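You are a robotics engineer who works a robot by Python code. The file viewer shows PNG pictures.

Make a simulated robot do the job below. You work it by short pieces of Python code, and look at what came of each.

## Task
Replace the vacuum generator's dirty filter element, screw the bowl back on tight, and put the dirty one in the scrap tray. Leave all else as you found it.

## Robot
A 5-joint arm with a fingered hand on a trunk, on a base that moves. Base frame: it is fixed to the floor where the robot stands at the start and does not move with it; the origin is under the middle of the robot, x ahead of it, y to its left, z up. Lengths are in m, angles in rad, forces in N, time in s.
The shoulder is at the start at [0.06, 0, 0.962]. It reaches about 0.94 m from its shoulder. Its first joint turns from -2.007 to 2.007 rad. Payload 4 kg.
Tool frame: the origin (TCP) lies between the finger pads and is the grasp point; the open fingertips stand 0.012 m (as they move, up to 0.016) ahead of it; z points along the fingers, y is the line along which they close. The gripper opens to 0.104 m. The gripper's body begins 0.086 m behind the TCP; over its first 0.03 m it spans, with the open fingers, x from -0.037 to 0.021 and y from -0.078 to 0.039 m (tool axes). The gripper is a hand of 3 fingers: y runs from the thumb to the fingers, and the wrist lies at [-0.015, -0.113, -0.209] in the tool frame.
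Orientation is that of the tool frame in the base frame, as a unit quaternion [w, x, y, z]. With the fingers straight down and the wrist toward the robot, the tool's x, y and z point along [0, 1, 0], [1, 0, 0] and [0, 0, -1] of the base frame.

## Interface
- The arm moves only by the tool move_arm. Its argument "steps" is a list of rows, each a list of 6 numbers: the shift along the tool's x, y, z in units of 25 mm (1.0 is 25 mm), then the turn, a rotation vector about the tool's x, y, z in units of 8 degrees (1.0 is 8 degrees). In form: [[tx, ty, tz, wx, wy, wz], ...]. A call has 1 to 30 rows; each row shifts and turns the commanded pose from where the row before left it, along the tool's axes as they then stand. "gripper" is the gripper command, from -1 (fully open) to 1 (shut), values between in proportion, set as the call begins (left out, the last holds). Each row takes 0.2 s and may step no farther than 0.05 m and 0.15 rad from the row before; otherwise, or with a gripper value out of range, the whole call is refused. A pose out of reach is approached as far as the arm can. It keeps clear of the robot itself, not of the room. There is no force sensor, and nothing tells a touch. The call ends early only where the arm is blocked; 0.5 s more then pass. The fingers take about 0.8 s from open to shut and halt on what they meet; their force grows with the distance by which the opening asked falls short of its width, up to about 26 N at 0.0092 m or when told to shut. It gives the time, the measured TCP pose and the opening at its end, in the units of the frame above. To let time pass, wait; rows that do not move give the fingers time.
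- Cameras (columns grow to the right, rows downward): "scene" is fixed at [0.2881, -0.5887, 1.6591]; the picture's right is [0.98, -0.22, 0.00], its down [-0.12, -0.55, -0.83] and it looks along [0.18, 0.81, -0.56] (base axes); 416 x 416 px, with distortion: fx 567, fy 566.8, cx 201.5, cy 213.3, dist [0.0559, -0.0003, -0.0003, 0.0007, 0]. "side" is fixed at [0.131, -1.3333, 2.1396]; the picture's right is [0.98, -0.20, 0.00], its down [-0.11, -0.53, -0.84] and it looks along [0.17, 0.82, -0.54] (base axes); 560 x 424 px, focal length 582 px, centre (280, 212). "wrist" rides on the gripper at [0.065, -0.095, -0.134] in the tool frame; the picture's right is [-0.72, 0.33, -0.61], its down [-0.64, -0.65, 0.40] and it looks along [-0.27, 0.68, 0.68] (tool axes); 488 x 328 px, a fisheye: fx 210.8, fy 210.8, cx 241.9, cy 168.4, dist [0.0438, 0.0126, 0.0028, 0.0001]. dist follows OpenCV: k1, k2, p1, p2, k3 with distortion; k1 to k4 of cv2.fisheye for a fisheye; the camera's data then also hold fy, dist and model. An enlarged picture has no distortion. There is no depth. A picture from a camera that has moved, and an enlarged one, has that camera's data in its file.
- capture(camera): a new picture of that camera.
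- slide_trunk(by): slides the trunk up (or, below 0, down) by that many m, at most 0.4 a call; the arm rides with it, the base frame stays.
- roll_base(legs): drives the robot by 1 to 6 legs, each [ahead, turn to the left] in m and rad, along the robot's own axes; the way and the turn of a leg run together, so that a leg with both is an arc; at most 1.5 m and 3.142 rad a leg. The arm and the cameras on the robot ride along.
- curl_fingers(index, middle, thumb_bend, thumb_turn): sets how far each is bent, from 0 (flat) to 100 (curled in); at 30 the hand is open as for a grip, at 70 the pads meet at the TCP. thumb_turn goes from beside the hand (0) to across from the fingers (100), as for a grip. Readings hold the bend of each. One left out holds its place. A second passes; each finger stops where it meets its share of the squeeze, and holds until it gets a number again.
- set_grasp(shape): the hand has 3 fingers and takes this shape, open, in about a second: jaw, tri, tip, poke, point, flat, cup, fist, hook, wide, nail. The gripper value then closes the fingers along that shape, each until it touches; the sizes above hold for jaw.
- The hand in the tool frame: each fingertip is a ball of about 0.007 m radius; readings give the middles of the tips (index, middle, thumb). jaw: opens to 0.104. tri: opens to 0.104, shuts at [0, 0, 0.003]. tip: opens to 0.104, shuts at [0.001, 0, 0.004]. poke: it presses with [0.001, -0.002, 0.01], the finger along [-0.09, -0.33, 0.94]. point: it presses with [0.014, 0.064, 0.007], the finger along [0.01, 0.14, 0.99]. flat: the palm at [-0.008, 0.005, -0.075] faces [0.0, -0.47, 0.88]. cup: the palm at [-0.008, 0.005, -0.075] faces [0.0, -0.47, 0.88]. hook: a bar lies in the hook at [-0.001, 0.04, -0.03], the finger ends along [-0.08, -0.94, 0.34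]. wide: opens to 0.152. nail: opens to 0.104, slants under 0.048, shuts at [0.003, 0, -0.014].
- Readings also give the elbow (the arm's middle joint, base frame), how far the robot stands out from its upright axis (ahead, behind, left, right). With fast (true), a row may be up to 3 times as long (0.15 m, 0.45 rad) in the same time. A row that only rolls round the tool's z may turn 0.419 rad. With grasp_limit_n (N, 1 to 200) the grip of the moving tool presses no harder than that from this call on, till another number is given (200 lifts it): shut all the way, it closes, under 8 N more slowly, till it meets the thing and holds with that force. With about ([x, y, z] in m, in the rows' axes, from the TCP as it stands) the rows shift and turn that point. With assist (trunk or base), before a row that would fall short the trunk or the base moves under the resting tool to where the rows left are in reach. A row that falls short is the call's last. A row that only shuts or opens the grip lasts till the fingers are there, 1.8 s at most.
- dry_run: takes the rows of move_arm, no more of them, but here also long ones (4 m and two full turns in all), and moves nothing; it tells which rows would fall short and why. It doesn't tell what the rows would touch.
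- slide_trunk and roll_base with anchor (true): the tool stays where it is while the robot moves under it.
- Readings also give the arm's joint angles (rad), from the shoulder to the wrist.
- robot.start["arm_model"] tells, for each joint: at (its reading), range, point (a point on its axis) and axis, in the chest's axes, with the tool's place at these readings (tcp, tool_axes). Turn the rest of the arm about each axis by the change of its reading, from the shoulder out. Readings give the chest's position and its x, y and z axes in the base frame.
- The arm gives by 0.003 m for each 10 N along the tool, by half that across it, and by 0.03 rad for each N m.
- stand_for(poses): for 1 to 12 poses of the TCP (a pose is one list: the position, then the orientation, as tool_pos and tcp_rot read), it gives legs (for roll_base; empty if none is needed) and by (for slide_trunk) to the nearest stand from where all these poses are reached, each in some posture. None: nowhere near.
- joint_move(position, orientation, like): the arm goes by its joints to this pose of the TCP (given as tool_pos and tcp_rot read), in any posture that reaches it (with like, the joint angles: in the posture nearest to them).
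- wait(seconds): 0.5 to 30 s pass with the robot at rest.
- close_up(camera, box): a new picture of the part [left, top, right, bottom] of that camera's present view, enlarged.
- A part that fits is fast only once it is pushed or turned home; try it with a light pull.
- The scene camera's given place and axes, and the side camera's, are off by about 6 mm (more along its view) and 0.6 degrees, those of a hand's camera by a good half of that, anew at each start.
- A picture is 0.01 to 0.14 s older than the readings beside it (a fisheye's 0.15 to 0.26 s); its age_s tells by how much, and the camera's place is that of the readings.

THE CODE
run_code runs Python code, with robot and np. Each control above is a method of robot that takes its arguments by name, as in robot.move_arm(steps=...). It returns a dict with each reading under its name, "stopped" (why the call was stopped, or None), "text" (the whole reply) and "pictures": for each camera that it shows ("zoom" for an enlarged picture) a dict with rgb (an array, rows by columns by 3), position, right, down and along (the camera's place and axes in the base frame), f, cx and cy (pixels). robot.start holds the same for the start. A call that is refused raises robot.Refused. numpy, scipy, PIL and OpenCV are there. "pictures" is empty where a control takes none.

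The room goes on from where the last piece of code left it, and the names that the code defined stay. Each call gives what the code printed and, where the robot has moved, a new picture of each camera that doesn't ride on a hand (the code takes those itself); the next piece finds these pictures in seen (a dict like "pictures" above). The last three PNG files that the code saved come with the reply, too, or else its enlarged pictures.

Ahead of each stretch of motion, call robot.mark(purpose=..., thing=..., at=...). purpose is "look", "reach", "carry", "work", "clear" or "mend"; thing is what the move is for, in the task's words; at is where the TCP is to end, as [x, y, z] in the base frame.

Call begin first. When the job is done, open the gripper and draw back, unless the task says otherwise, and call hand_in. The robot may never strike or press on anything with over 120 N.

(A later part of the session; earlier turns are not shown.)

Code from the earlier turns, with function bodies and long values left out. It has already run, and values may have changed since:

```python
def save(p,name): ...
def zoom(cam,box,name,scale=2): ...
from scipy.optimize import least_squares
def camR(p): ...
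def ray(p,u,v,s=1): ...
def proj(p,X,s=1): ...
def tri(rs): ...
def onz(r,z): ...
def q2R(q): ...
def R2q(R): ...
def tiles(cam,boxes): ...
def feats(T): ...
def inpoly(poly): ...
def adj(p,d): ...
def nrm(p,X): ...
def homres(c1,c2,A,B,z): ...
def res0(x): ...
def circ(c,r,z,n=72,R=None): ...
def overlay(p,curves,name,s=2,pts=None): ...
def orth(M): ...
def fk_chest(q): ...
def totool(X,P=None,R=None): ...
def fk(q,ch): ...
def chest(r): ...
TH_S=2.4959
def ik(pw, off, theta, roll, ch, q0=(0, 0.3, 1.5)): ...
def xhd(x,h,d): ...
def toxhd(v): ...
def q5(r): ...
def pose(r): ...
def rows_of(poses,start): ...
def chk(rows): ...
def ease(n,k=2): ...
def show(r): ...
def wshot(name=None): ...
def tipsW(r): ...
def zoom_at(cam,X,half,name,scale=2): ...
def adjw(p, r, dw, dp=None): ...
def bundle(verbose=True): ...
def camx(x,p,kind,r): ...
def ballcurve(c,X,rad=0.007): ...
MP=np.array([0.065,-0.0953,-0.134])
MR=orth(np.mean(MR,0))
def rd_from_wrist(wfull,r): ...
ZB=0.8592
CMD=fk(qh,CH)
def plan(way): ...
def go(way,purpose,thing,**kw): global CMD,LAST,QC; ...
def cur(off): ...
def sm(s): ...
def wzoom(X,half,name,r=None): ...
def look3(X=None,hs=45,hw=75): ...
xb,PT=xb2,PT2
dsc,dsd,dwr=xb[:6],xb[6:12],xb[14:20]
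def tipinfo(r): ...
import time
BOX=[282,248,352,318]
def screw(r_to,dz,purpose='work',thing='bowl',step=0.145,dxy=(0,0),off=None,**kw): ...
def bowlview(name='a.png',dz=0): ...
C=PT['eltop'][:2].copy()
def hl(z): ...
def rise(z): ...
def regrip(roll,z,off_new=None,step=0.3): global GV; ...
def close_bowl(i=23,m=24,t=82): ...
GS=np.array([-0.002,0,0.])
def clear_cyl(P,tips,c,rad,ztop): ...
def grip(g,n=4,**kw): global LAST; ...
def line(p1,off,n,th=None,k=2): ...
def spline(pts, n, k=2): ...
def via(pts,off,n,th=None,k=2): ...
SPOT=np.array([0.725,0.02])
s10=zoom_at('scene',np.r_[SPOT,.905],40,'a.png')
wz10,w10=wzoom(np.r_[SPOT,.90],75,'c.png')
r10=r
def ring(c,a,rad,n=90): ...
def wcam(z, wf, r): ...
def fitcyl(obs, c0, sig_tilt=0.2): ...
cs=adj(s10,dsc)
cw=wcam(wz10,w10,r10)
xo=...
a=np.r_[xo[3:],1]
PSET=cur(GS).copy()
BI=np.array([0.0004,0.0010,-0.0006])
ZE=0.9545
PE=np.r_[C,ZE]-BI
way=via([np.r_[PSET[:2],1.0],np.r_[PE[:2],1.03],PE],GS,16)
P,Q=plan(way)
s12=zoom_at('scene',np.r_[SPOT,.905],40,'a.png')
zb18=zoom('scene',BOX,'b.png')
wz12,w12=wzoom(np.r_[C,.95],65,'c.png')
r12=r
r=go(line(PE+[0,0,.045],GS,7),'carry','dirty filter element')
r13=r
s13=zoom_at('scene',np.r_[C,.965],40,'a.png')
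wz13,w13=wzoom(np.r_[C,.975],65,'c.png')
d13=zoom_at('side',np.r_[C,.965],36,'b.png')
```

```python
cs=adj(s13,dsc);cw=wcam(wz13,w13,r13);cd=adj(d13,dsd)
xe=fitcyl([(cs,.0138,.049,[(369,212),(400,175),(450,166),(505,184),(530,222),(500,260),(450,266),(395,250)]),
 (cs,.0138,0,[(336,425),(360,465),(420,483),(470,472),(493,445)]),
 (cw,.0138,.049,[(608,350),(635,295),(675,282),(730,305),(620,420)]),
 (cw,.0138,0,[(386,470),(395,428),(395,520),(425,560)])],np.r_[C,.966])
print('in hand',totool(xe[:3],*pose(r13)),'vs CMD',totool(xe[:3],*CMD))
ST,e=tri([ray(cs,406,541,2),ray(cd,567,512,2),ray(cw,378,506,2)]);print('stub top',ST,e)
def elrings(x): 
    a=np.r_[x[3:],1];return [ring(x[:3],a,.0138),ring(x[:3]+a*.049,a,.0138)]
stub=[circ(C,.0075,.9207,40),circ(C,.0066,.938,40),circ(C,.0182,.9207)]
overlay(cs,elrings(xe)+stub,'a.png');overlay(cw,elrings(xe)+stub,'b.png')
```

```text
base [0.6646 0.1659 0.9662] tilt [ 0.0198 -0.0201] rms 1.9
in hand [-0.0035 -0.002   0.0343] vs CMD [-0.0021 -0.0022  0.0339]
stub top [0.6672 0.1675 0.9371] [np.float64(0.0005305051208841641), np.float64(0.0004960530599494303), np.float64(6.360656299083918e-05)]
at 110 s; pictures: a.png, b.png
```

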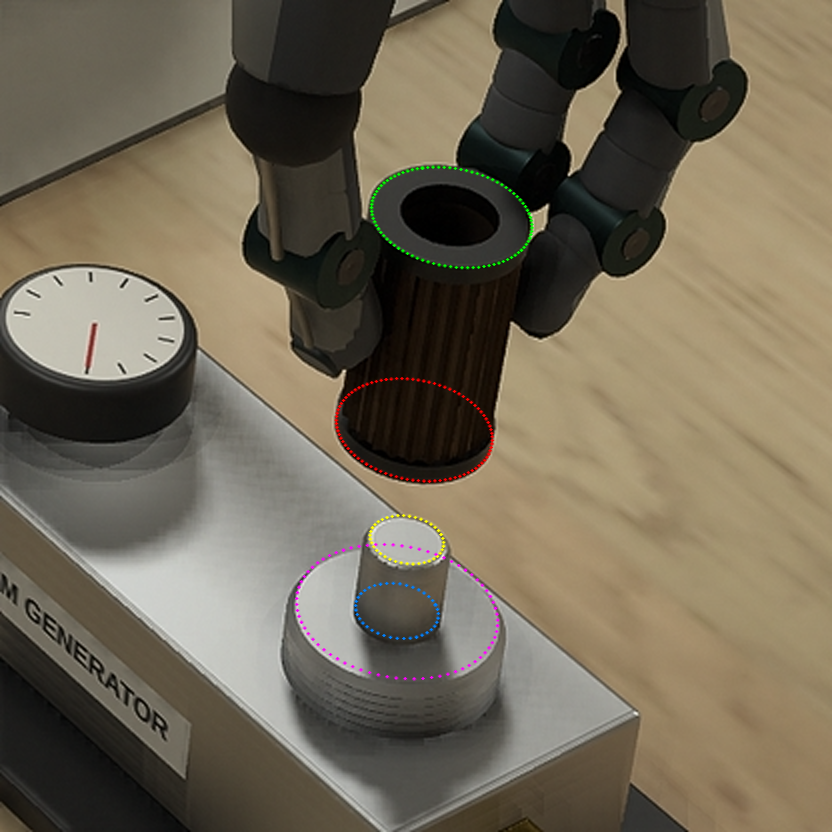

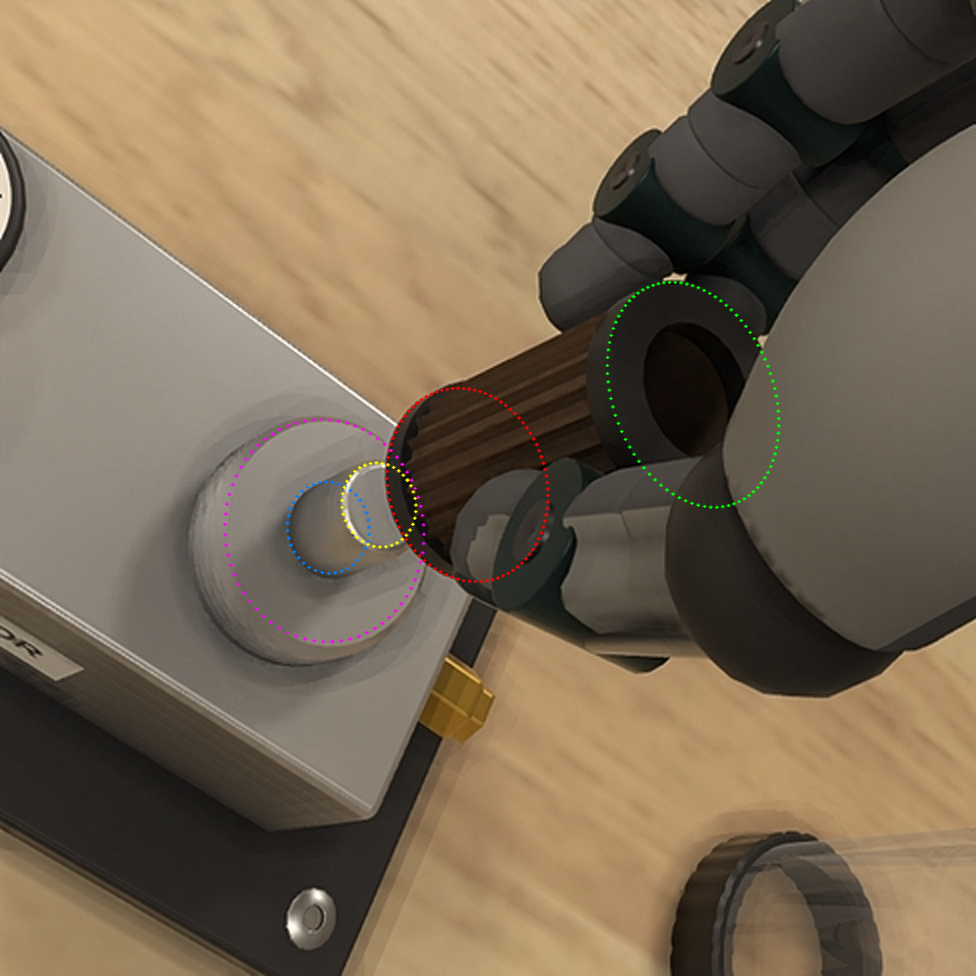

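```python
GE=np.array([-0.0028,-0.0020,0.]);PARK=np.array([0.895,-0.03])
BI=np.array([0.0008,0.0015,-0.0006])
zp=ZB+0.0338
way=via([np.r_[PARK,0.985]-BI,np.r_[PARK,zp+0.008]-BI],GE,14)+[(np.r_[PARK,zp+d]-BI,GE,TH_S,0) for d in (0.004,0.001,-0.0005)]
r=go(way,'carry','dirty filter element');time.sleep(0.1);rpark=r;PPARK=cur(GE).copy()
d14=zoom_at('side',np.r_[PARK,.89],36,'a.png');overlay(adj(d14,dsd),[circ(PARK,.0138,ZB),circ(PARK,.0138,ZB+.049)],'a.png')
print(totool(np.r_[PARK,ZB],*pose(r)))
```

```text
t 113.9 (17, np.float64(0.028766311302316452), np.float64(0.051204017541040744)) err mm [0.2 0.3 0.8] rot [-0.002 -0.001  0.002] q [ 0.065  0.553  1.491  0.45  -0.002] dq [-0.002 -0.002  0.002 -0.001 -0.002] gap 0.0183 [65.0, 64.0, 60.0, 100.0]
[-0.0016 -0.0016  0.0347]
at 114 s; pictures: scene, side, a.png
```

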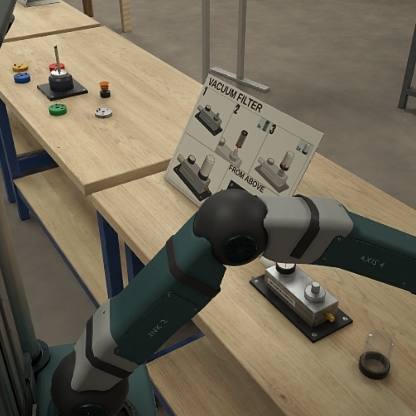

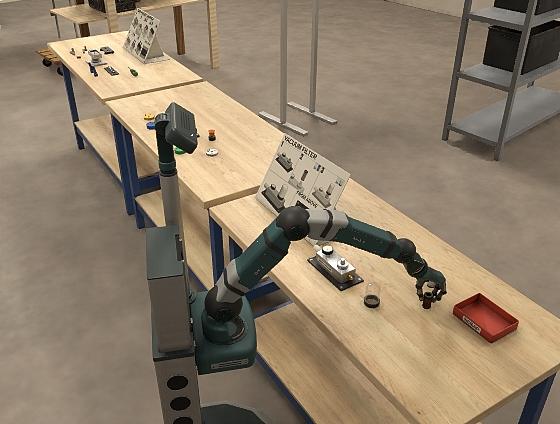

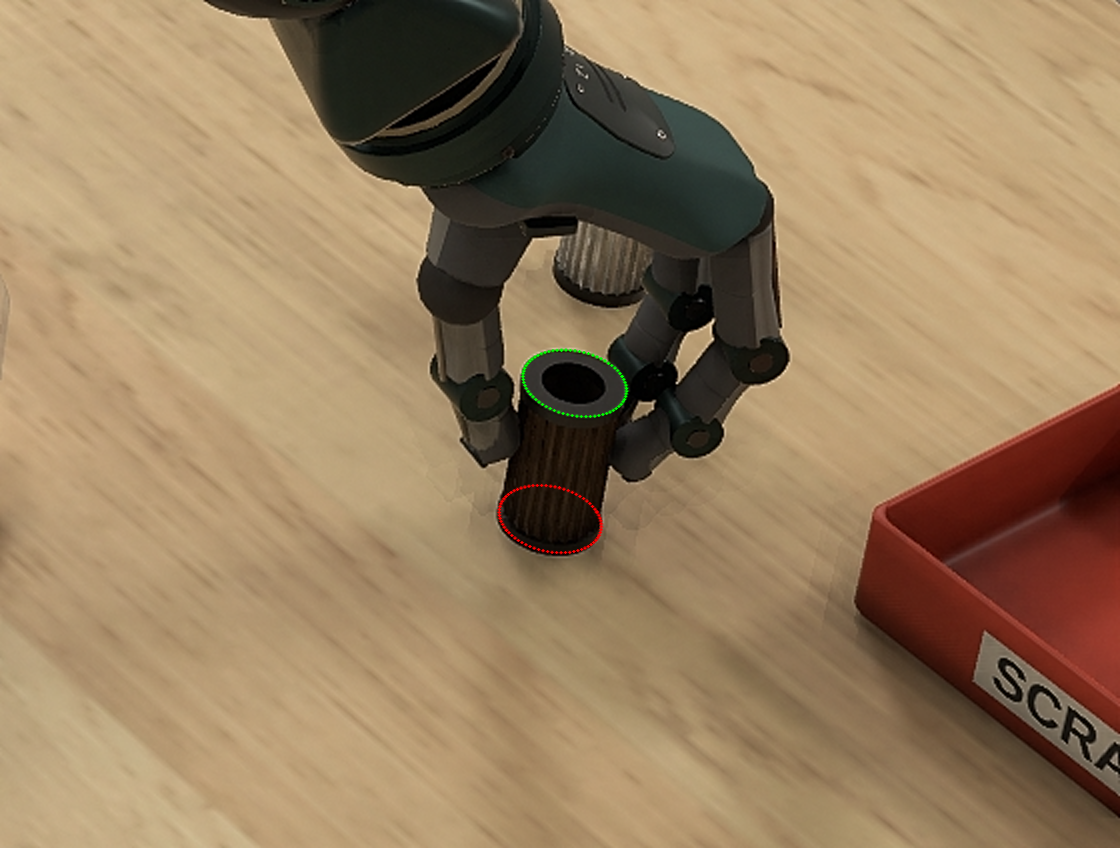

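```python
robot.mark(purpose='clear',thing='dirty filter element',at=[float(v) for v in CMD[0]])
r=grip(-0.25,3)
E0=PT['newtop'][:2].copy();BI=np.array([0.0003,0.0008,0.0003])
PN=np.r_[E0,ZB+0.034]-BI
way=via([np.r_[PPARK[:2],0.955],np.r_[PN[:2],0.955],PN],GE,13)
P,Q=plan(way);c1=clear_cyl(P,r['fingertips'],PARK,.0138,.9086);c2=clear_cyl(P,r['fingertips'],E0,.0138,.9086);print(c1,c2)
assert c1.min()>8 and c2.min()>8
r=go(way,'reach','clean filter element');time.sleep(0.3);r15=r
wz15,w15=wzoom(np.r_[E0,.885],65,'c.png');cw=wcam(wz15,w15,r15)
overlay(cw,[circ(E0,.0138,ZB),circ(E0,.0138,ZB+.049)],'c.png')
d15=zoom_at('side',np.r_[(E0+PARK)/2,.89],36,'a.png');overlay(adj(d15,dsd),[circ(E0,.0138,ZB),circ(E0,.0138,ZB+.049),circ(PARK,.0138,ZB),circ(PARK,.0138,ZB+.049)],'a.png')
print(totool(np.r_[E0,ZB],*pose(r)))
```

```text
t 115.6 gap 0.0654 [45.0, 45.0, 45.0, 99.0] [[5.5, 40.4, 3.7], [-10.8, 40.3, 4.0], [0.2, -42.0, 2.8]] None
[20. 21. 29. 37. 42. 47. 54. 63. 73. 77. 75. 75. 75.] [71. 71. 73. 68. 58. 48. 41. 38. 36. 29. 21. 20. 20.]
t 118.7 (13, np.float64(0.017432173948422506), np.float64(0.02218564527086059)) err mm [ 2.7  3.5 -0.6] rot [ 0.003  0.003 -0.001] q [-0.077  0.752  1.161  0.585  0.002] dq [-0.005  0.008 -0.011  0.004  0.002] gap 0.0655 [45.0, 45.0, 45.0, 99.0]
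[-0.0054 -0.0045  0.0331]
at 119 s; pictures: scene, side, c.png, a.png
```

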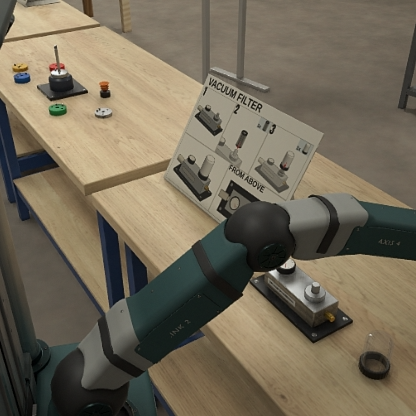

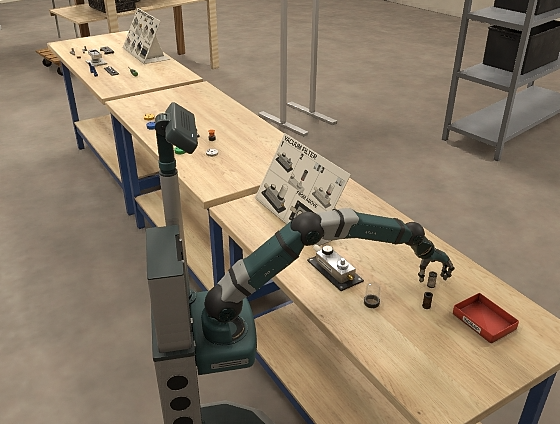

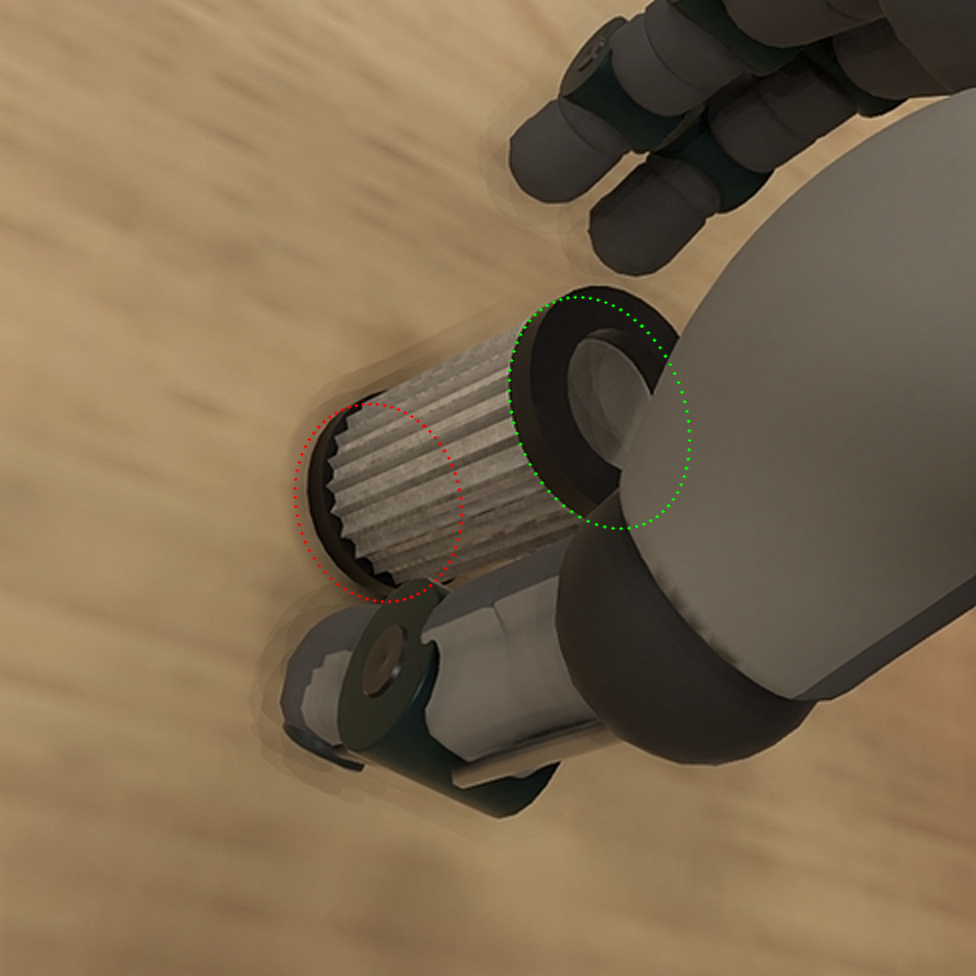

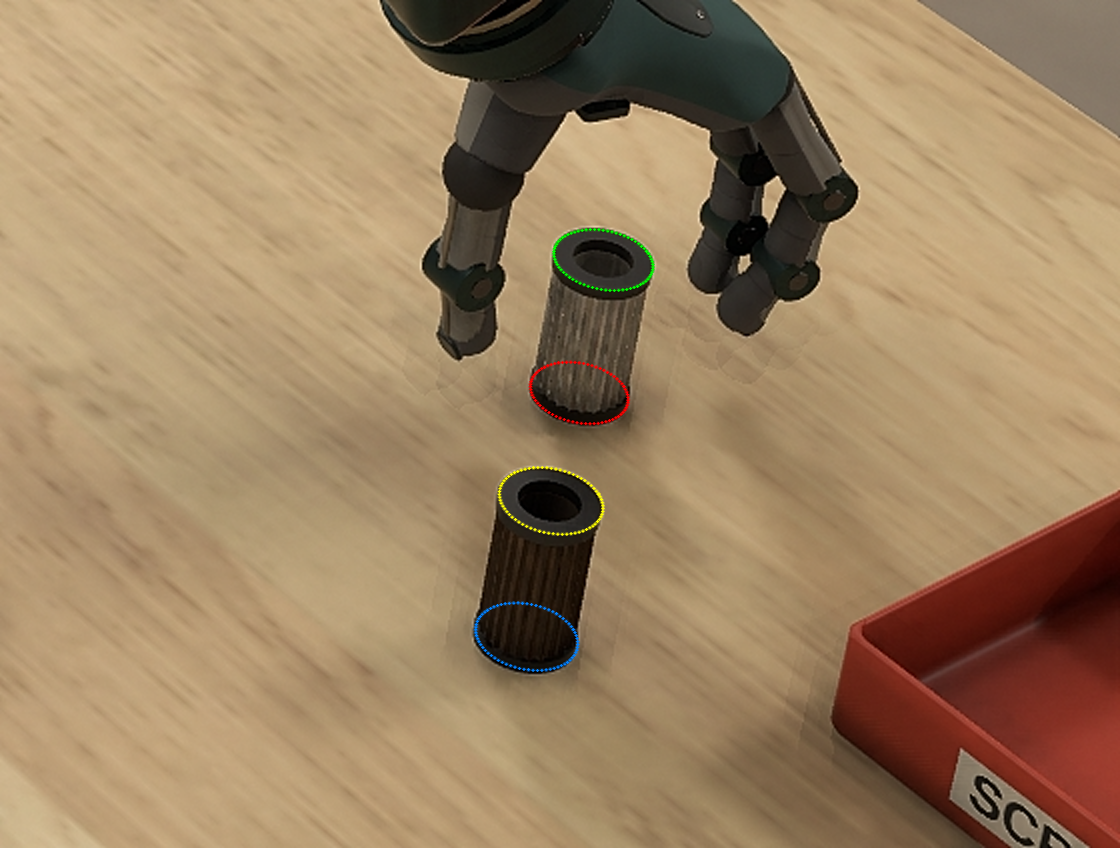

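```python
def fit_upright(obs,c0):
    def f(x):
        r=[]
        for cam,rad,z,px in obs:
            u=proj(cam,circ(x,rad,z,720),2)
            for q in px:
                d=np.hypot(*(u-q).T);i=d.argmin();s=np.sign(np.hypot(*(q-u.mean(0)))-np.hypot(*(u[i]-u.mean(0))))
                t=u[(i+1)%719]-u[i-1];t/=np.linalg.norm(t);r.append(s*abs(t[0]*(q-u[i])[1]-t[1]*(q-u[i])[0]))
        return r
    s=least_squares(f,c0,x_scale=.001);print(s.x,np.round(s.fun,1));return s.x
e1=fit_upright([(cw,.0138,ZB+.049,[(530,365),(555,302),(597,286),(650,305),(545,440)]),(cw,.0138,ZB,[(307,490),(318,435),(322,545),(355,585)])],E0)
dt=totool(np.r_[e1,ZB+.034],*pose(r15))-GE;print(dt)
dwv=pose(r15)[1]@np.r_[dt[:2],0]
PN=cur(GE)+dwv
r=go(line(PN,GE,2,k=0),'reach','clean filter element',gripper=0.1)
r=grip(0.68,3)
time.sleep(0.2);r16=r
wz16,w16=wzoom(np.r_[E0,.885],65,'c.png');d16=zoom_at('side',np.r_[(E0+PARK)/2,.89],36,'a.png')
overlay(adj(d16,dsd),[circ(E0,.0138,ZB),circ(E0,.0138,ZB+.049)],'a.png')
```

```text
[0.9552 0.0634] [-5.  -0.8  2.8  6.6 -5.4  3.2  3.   4.7  8.1]
[-0.0038 -0.0002 -0.0009]
t 119.6 (2, np.float64(0.0019260260758086707), np.float64(0.002684797318255974)) err mm [ 0.9  1.5 -2.1] rot [-0.003  0.003  0.005] q [-0.07   0.747  1.169  0.581 -0.003] dq [-0.003  0.004 -0.004  0.001 -0.003] gap 0.0502 [52.0, 52.0, 49.0, 100.0]
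t 121.3 gap 0.0205 [63.0, 63.0, 62.0, 100.0] [[7.6, 16.1, 4.6], [-11.9, 17.3, 3.1], [-1.1, -17.0, 1.7]] None
at 121 s; pictures: scene, side, c.png, a.png
```

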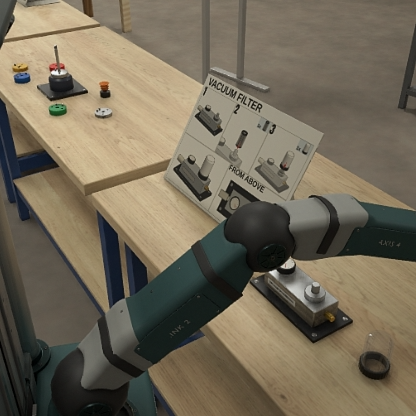

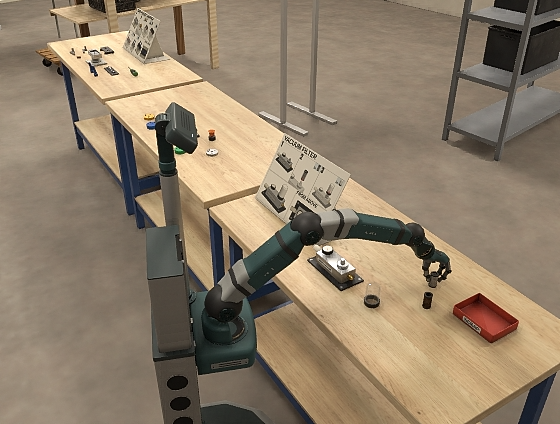

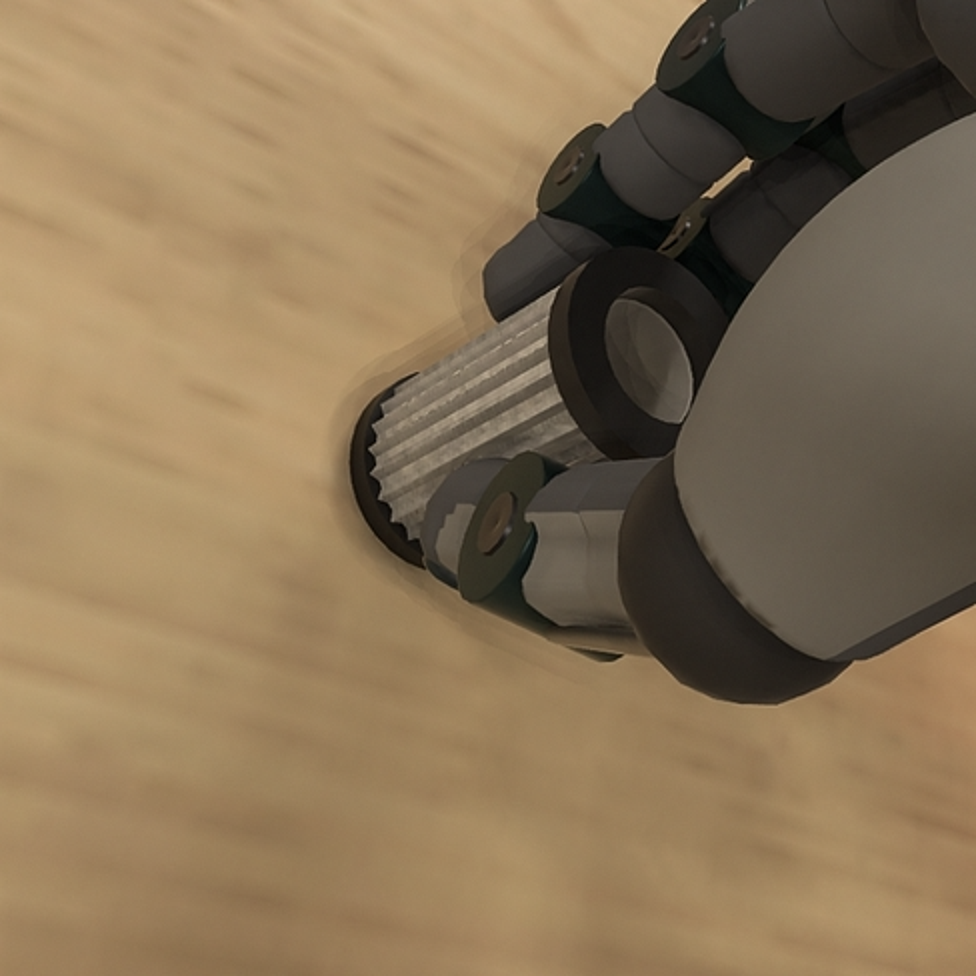

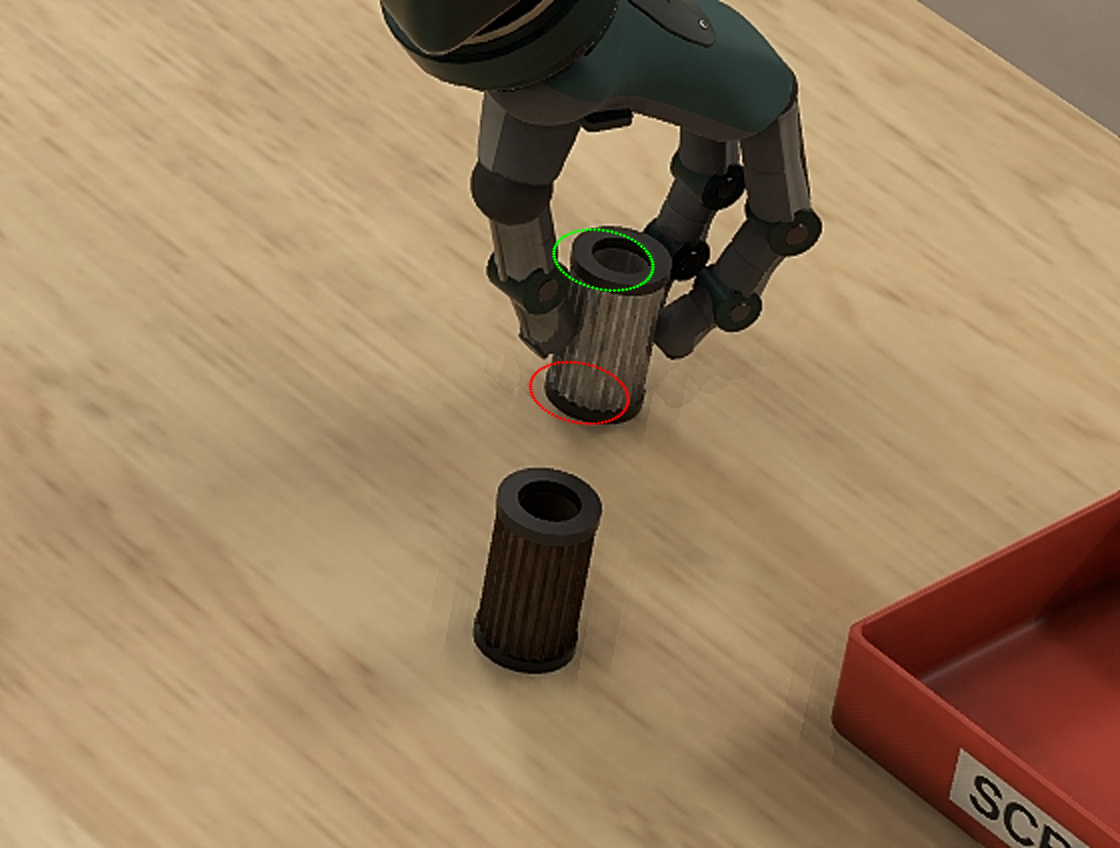

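```python
GN=np.array([-0.002,0.002,0.]);BI=np.array([0.0002,0.0010,-0.0004])
pa=cur(GN)
way=via([np.r_[pa[:2],0.99],np.r_[C,1.015]-BI,np.r_[C,0.948+0.033]-BI],GN,18)
P,Q=plan(way);print(np.array([w_[0] for w_ in way]))
r=go(way,'carry','clean filter element');time.sleep(0.35);r17=r;print(r['fingertips'])
s17=zoom_at('scene',np.r_[C,.955],36,'a.png')
wz17,w17=wzoom(np.r_[C,.962],55,'c.png')
d17=zoom_at('side',np.r_[C,.955],36,'b.png')
```

```text
[[0.9564 0.061  0.9051]
 [0.9564 0.061  0.9296]
 [0.9559 0.0612 0.9541]
 [0.9497 0.0634 0.9774]
 [0.9306 0.0704 0.9898]
 [0.908  0.0787 0.9939]
 [0.8851 0.087  0.9963]
 [0.8622 0.0954 0.9983]
 [0.8393 0.1038 1.0003]
 [0.8163 0.1121 1.0023]
 [0.7934 0.1205 1.0043]
 [0.7705 0.1289 1.0063]
 [0.7476 0.1372 1.0083]
 [0.7246 0.1456 1.0103]
 [0.7017 0.154  1.0119]
 [0.6787 0.1624 1.0112]
 [0.6668 0.1667 0.9936]
 [0.6668 0.1667 0.9814]]
t 125.4 (18, np.float64(0.02450035578779708), np.float64(0.03147726380628129)) err mm [-0.1  1.1  0.7] rot [-0.002  0.004  0.   ] q [-0.347 -0.096  2.093  0.501  0.   ] dq [-0.003  0.001 -0.002  0.003  0.   ] gap 0.0214 [63.0, 63.0, 62.0, 100.0]
[[0.0062, 0.0164, 0.0041], [-0.0108, 0.0167, 0.0021], [-0.001, -0.0186, 0.0012]]
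at 125 s; pictures: scene, side, a.png, c.png, b.png
```

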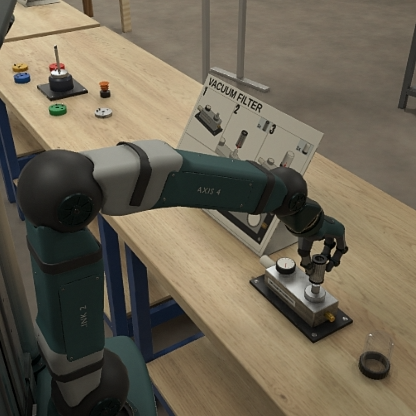

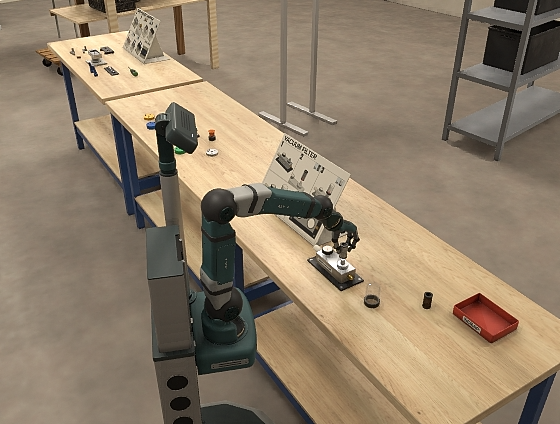

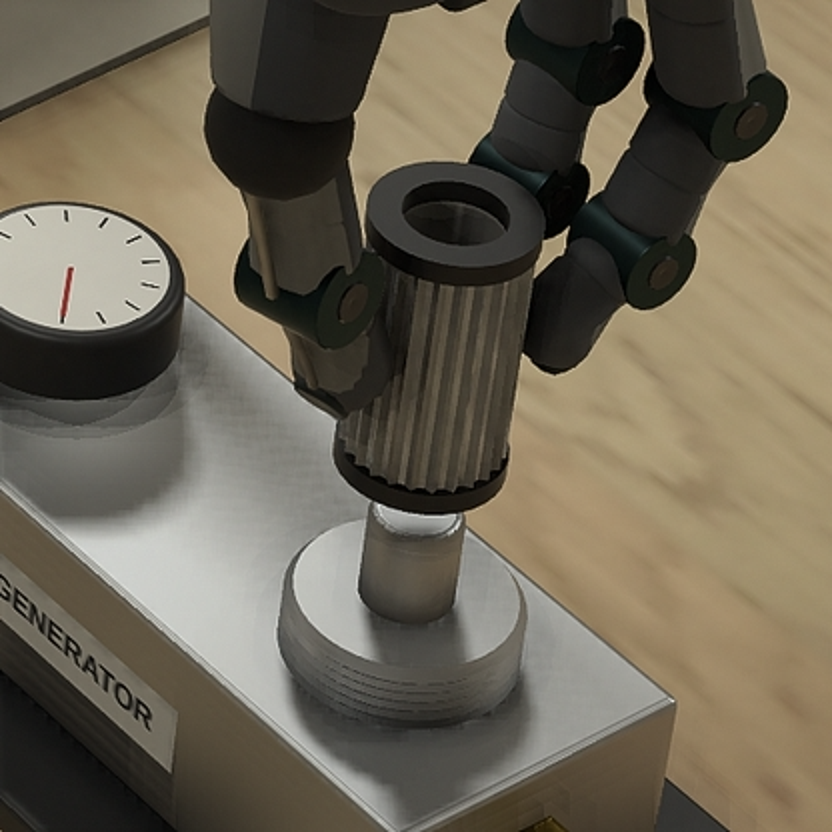

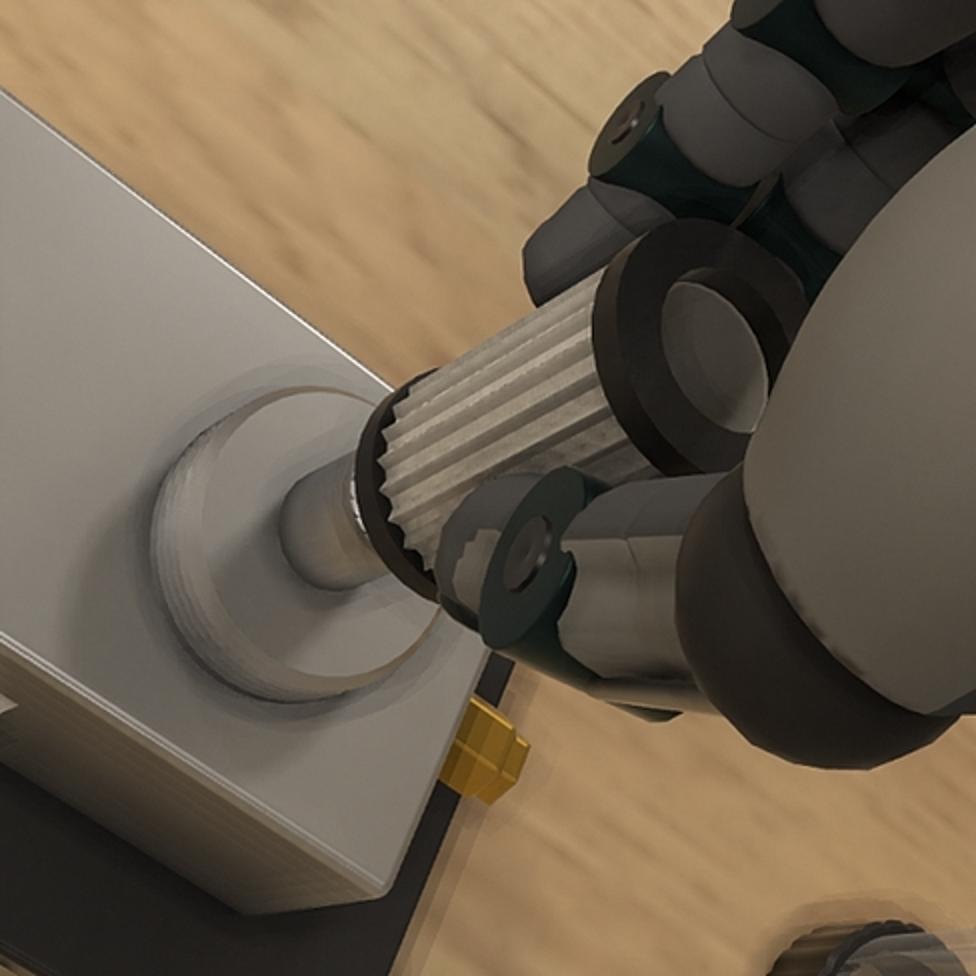

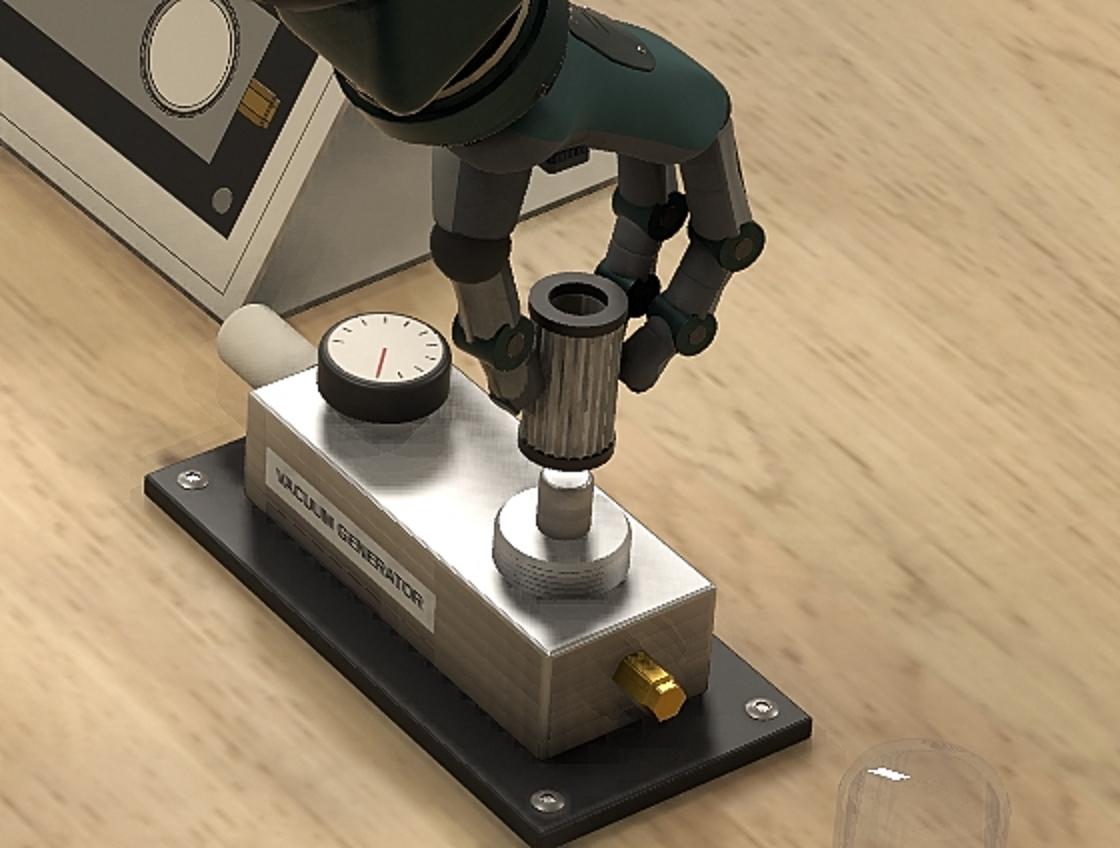

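```python
cs=adj(s17,dsc);cw=wcam(wz17,w17,r17)
# tie the wrist view to the stub it sees
ec=fit_upright([(cw,.00775,.9207,[(279,525),(290,487),(288,563),(315,587),(345,590)])],C)
cw2=dict(cw);cw2['position']=cw['position']+np.r_[C-ec,0]
xn=fitcyl([(cs,.0138,.049,[(366,212),(400,172),(450,162),(515,181),(544,222),(510,262),(455,266),(395,248)]),
 (cs,.0138,0,[(333,452),(360,493),(425,513),(480,503),(507,472)]),
 (cw2,.0138,.049,[(614,310),(645,235),(692,218),(755,240),(803,295),(630,385),(690,460)]),
 (cw2,.0138,0,[(356,480),(368,422),(368,535),(405,583)])],np.r_[C,.948])
print('offset mm',(xn[:2]-C)*1000)
stub=[circ(C,.00775,.9207,40),circ(C,.0066,.9375,40),circ(C,.0182,.9207)]
overlay(cs,elrings(xn)+stub,'a.png');overlay(cw2,elrings(xn)+stub,'b.png')
```

```text
[0.6677 0.1672] [-1.2  1.6  0.   0.2  0.8]
base [0.666  0.1661 0.9505] tilt [0.04   0.0396] rms 4.1
offset mm [-0.9983 -1.638 ]
at 125 s; pictures: a.png, b.png
```

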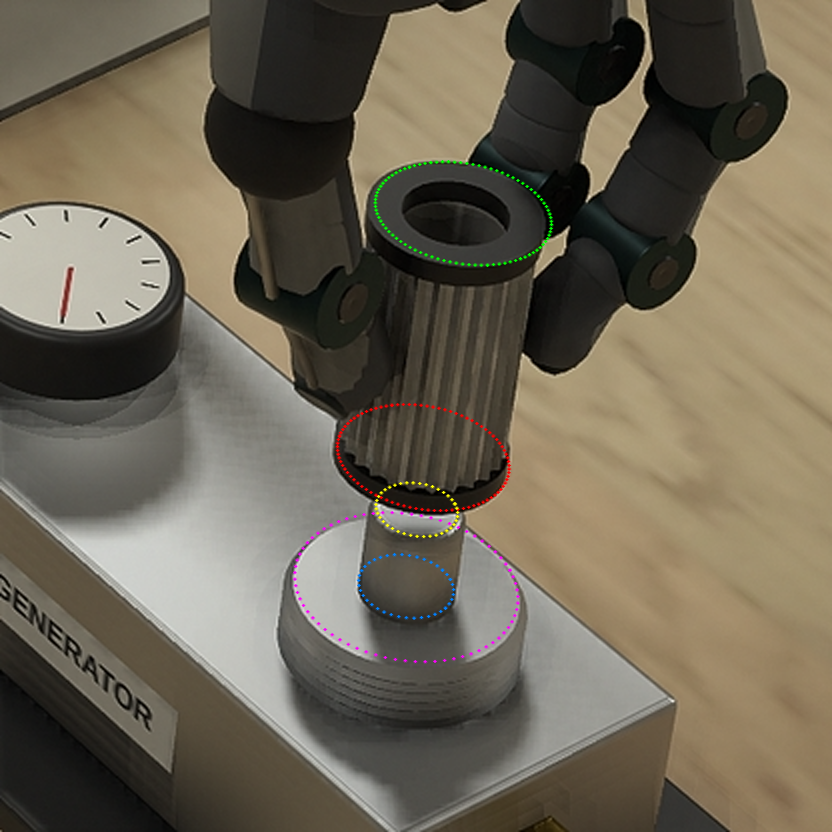

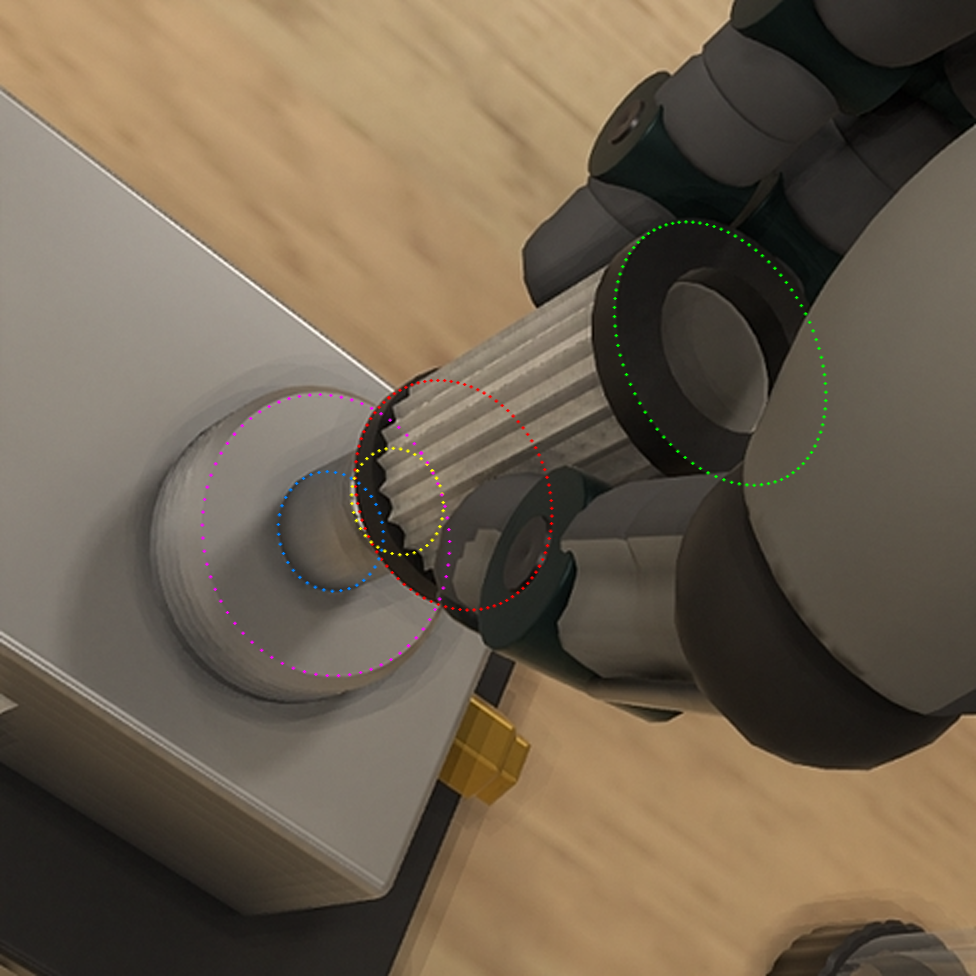

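```python
def cres(cam,c,a,rad,px):
    u=proj(cam,ring(c,a,rad,1440),2);r=[]
    for q in px:
        q=np.array(q,float);d=np.hypot(*(u-q).T);i=d.argmin();t=u[(i+1)%1439]-u[i-1 if i else -2];t/=np.linalg.norm(t)
        n=np.array([t[1],-t[0]]);n*=np.sign(n@(u[i]-u.mean(0)));r.append(n@(q-u[i]))
    return r
UP=np.array([0,0,1.])
def jointfit(cams,obj,fix,c0,pts=()):
    # cams: {'s':cam,'w':cam}; obj: (key,rad,h,px); fix: (key,rad,z,px)
    def cm(x): return {'s':adj(cams['s'],np.r_[x[5:8],0,0,0]),'w':adj(cams['w'],x[8:14])}
    def f(x):
        a=np.array([x[3],x[4],1.]);a/=np.linalg.norm(a);c=cm(x);r=[]
        for k,rad,h,px in obj: r+=cres(c[k],x[:3]+a*h,a,rad,px)
        for k,rad,z,px in fix: r+=cres(c[k],np.r_[C,z],UP,rad,px)
        for k,X,u in pts: r+=list(proj(c[k],X,2)[0]-u)
        return np.r_[np.array(r)/1.5,x[3:5]/.1,x[5:8]/.0005,x[8:11]/.0015,x[11:14]/.004]
    s=least_squares(f,np.r_[c0,np.zeros(11)],x_scale=np.r_[[.001]*3,.02,.02,[.001]*6,[.004]*3],loss='soft_l1')
    sd=np.sqrt(np.diag(np.linalg.inv(s.jac.T@s.jac)))
    print('base',s.x[:3],'offset mm',((s.x[:2]-C)*1000).round(2),'sd',(sd[:3]*1000).round(2),'tilt',s.x[3:5],'\ncams',s.x[5:],'rms',np.sqrt(np.mean(s.fun**2)).round(2))
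    return s.x[:5],cm(s.x)
obj=[('s',.0138,.049,[(366,212),(400,172),(450,162),(515,181),(544,222),(510,262),(455,266),(395,248)]),
 ('s',.0138,0,[(333,452),(360,493),(425,513),(480,503),(507,472)]),
 ('w',.0138,.049,[(614,310),(645,235),(692,218),(755,240),(803,295),(630,385),(690,460)]),
 ('w',.0138,0,[(356,480),(368,422),(368,535),(405,583)])]
fix=[('w',.00775,.9205,[(279,525),(290,487),(288,563),(315,587),(345,590)]),('s',.00775,.9205,[(358,590),(375,614),(410,623),(443,616),(455,598)]),
 ('w',.0182,.9205,[(203,530),(225,440),(300,392),(240,633),(320,675)]),('s',.0182,.9205,[(293,580),(330,530),(500,560),(520,605),(480,652),(410,665),(335,640)])]
xn,cc=jointfit({'s':cs,'w':cw},obj,fix,np.r_[C,.949],[('w',PT['topFR'],(383,893))])
overlay(cc['s'],elrings(xn)+stub,'a.png');overlay(cc['w'],elrings(xn)+stub,'b.png')
```

```text
base [0.6655 0.1661 0.951 ] offset mm [-1.5  -1.65] sd [0.22 0.23 0.29] tilt [0.0222 0.0408] 
cams [ 0.0001  0.0005  0.0004  0.0002  0.0001 -0.0026  0.0004 -0.0018 -0.0009] rms 0.85
at 125 s; pictures: a.png, b.png
```

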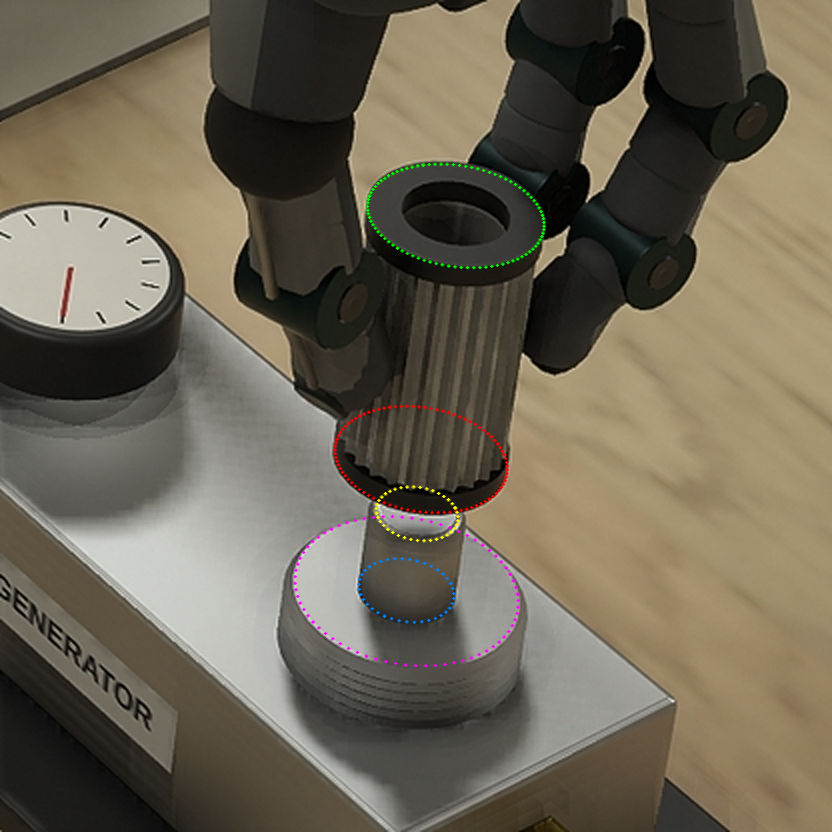

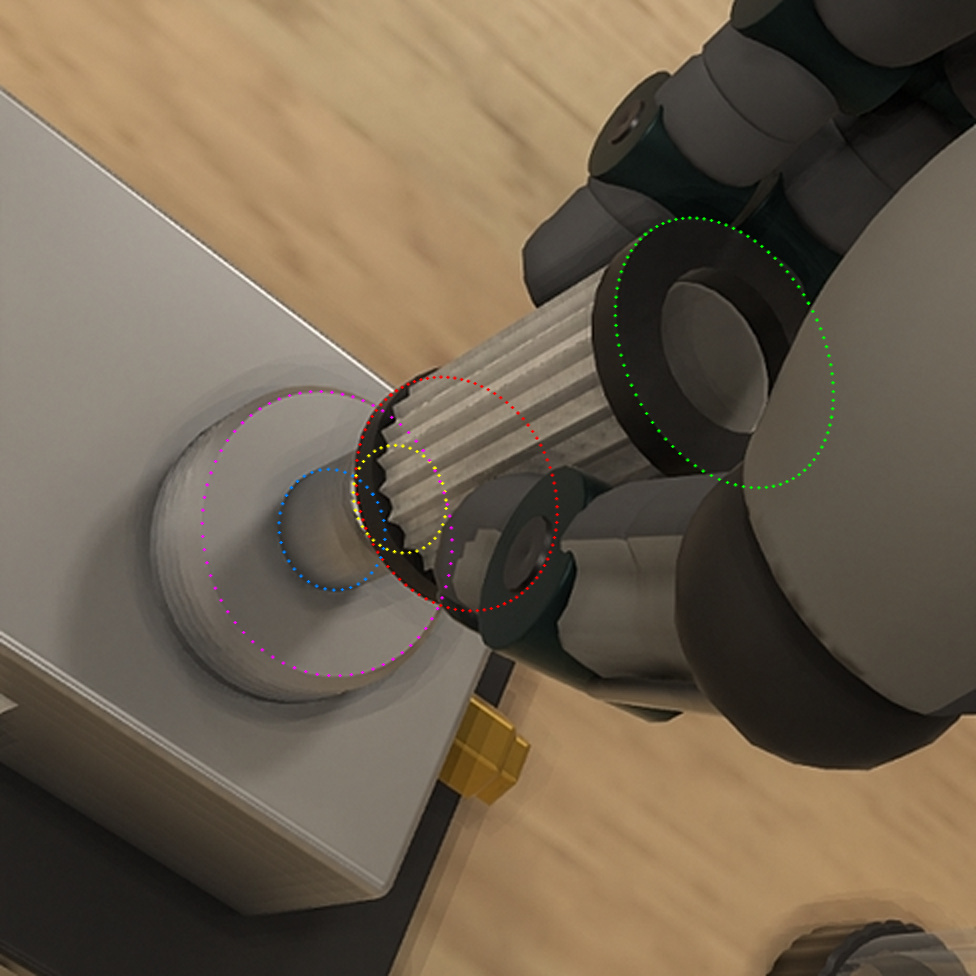

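```python
GB=CMD[1].T@(xn[:3]-CMD[0]);print(GB)
b0=cur(GB);th1=TH_S-0.033
way=[(np.r_[b0[:2]+(C-b0[:2])*a,z],GB,TH_S+(th1-TH_S)*a,0) for a,z in [(.5,.949),(1,.946),(1,.943),(1,.940),(1,.937),(1,.934),(1,.931)]]
r=go(way,'carry','clean filter element');time.sleep(0.2);print(r['fingertips'])
s18=zoom_at('scene',np.r_[C,.955],36,'a.png');c=adj(adj(s18,dsc),np.r_[.0001,.0005,.0004,0,0,0])
overlay(c,[circ(C,.0138,.931),circ(C,.0138,.980)],'a.png')
```

```text
[-0.0022  0.0006  0.0304]
t 127.2 (7, np.float64(0.003103339107163022), np.float64(0.016539146310248398)) err mm [ 0.7  0.7 -2.3] rot [-0.002  0.003 -0.002] q [-0.349 -0.084  2.157  0.391  0.   ] dq [-0.003  0.003 -0.    -0.002  0.   ] gap 0.0214 [63.0, 63.0, 62.0, 100.0]
[[0.0062, 0.0164, 0.0041], [-0.0128, 0.0166, 0.0034], [-0.001, -0.0186, 0.0012]]
at 127 s; pictures: scene, side, a.png
```

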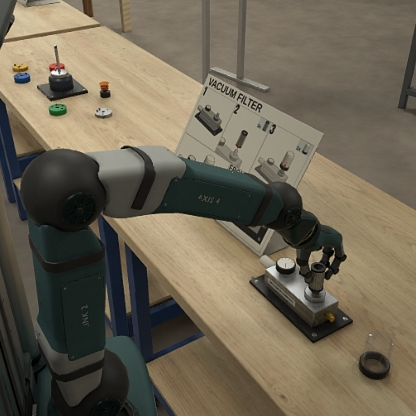

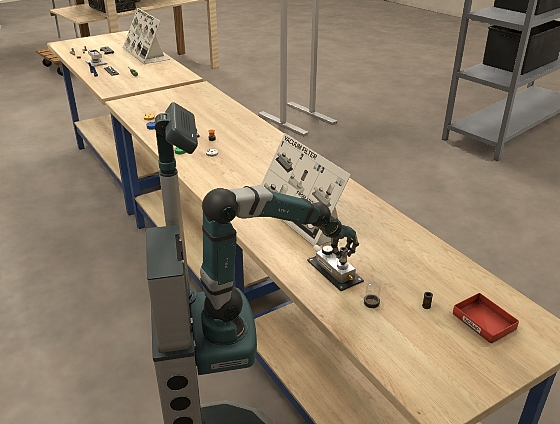

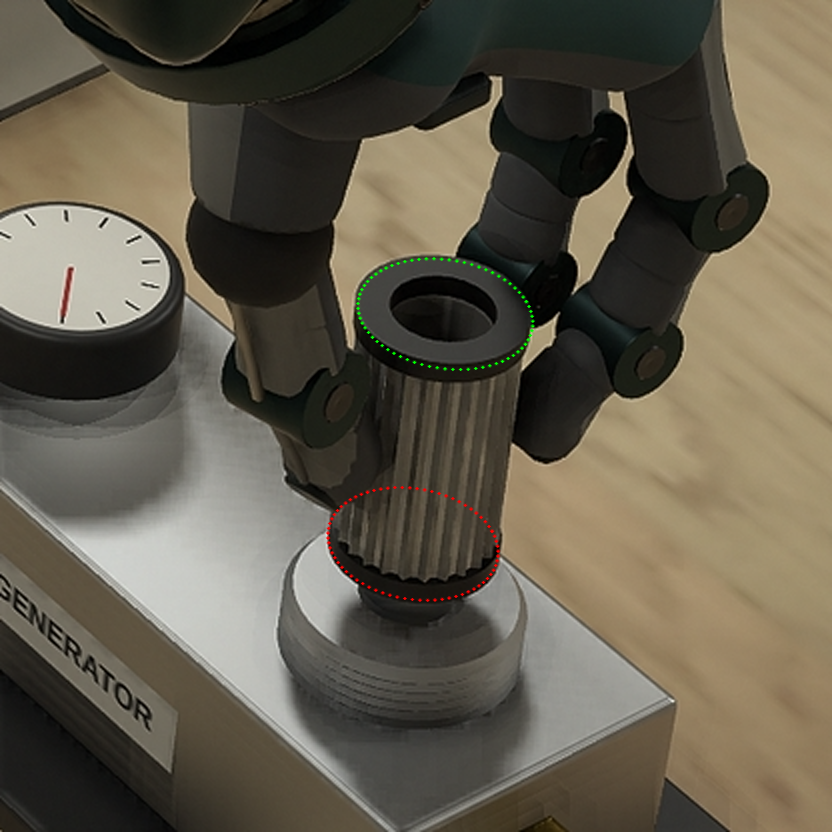

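```python
way=[(np.r_[C,z],GB,th1,0) for z in (.928,.925,.922,.9195,.9175)]
r=go(way,'work','clean filter element');time.sleep(0.2);print(r['fingertips'])
z19=zoom('scene',BOX,'a.png');overlay(adj(z19,dsc),[circ(C,.0138,.9207),circ(C,.0138,.9697)],'a.png')
overlay(adj(zb18,dsc),[circ(C,.0138,.9207),circ(C,.0138,.9697)],'b.png')
```

```text
t 128.6 (5, np.float64(0.00300000009843035), np.float64(1.4335018023978854e-06)) err mm [-1.3 -0.7  1.7] rot [ 0.001 -0.004  0.001] q [-0.349 -0.073  2.178  0.356  0.   ] dq [-0.003 -0.003 -0.003  0.004  0.   ] gap 0.0218 [63.0, 63.0, 61.0, 100.0]
[[0.0062, 0.0164, 0.0041], [-0.0128, 0.0166, 0.0034], [-0.001, -0.0186, 0.0012]]
at 129 s; pictures: scene, side, a.png, b.png
```

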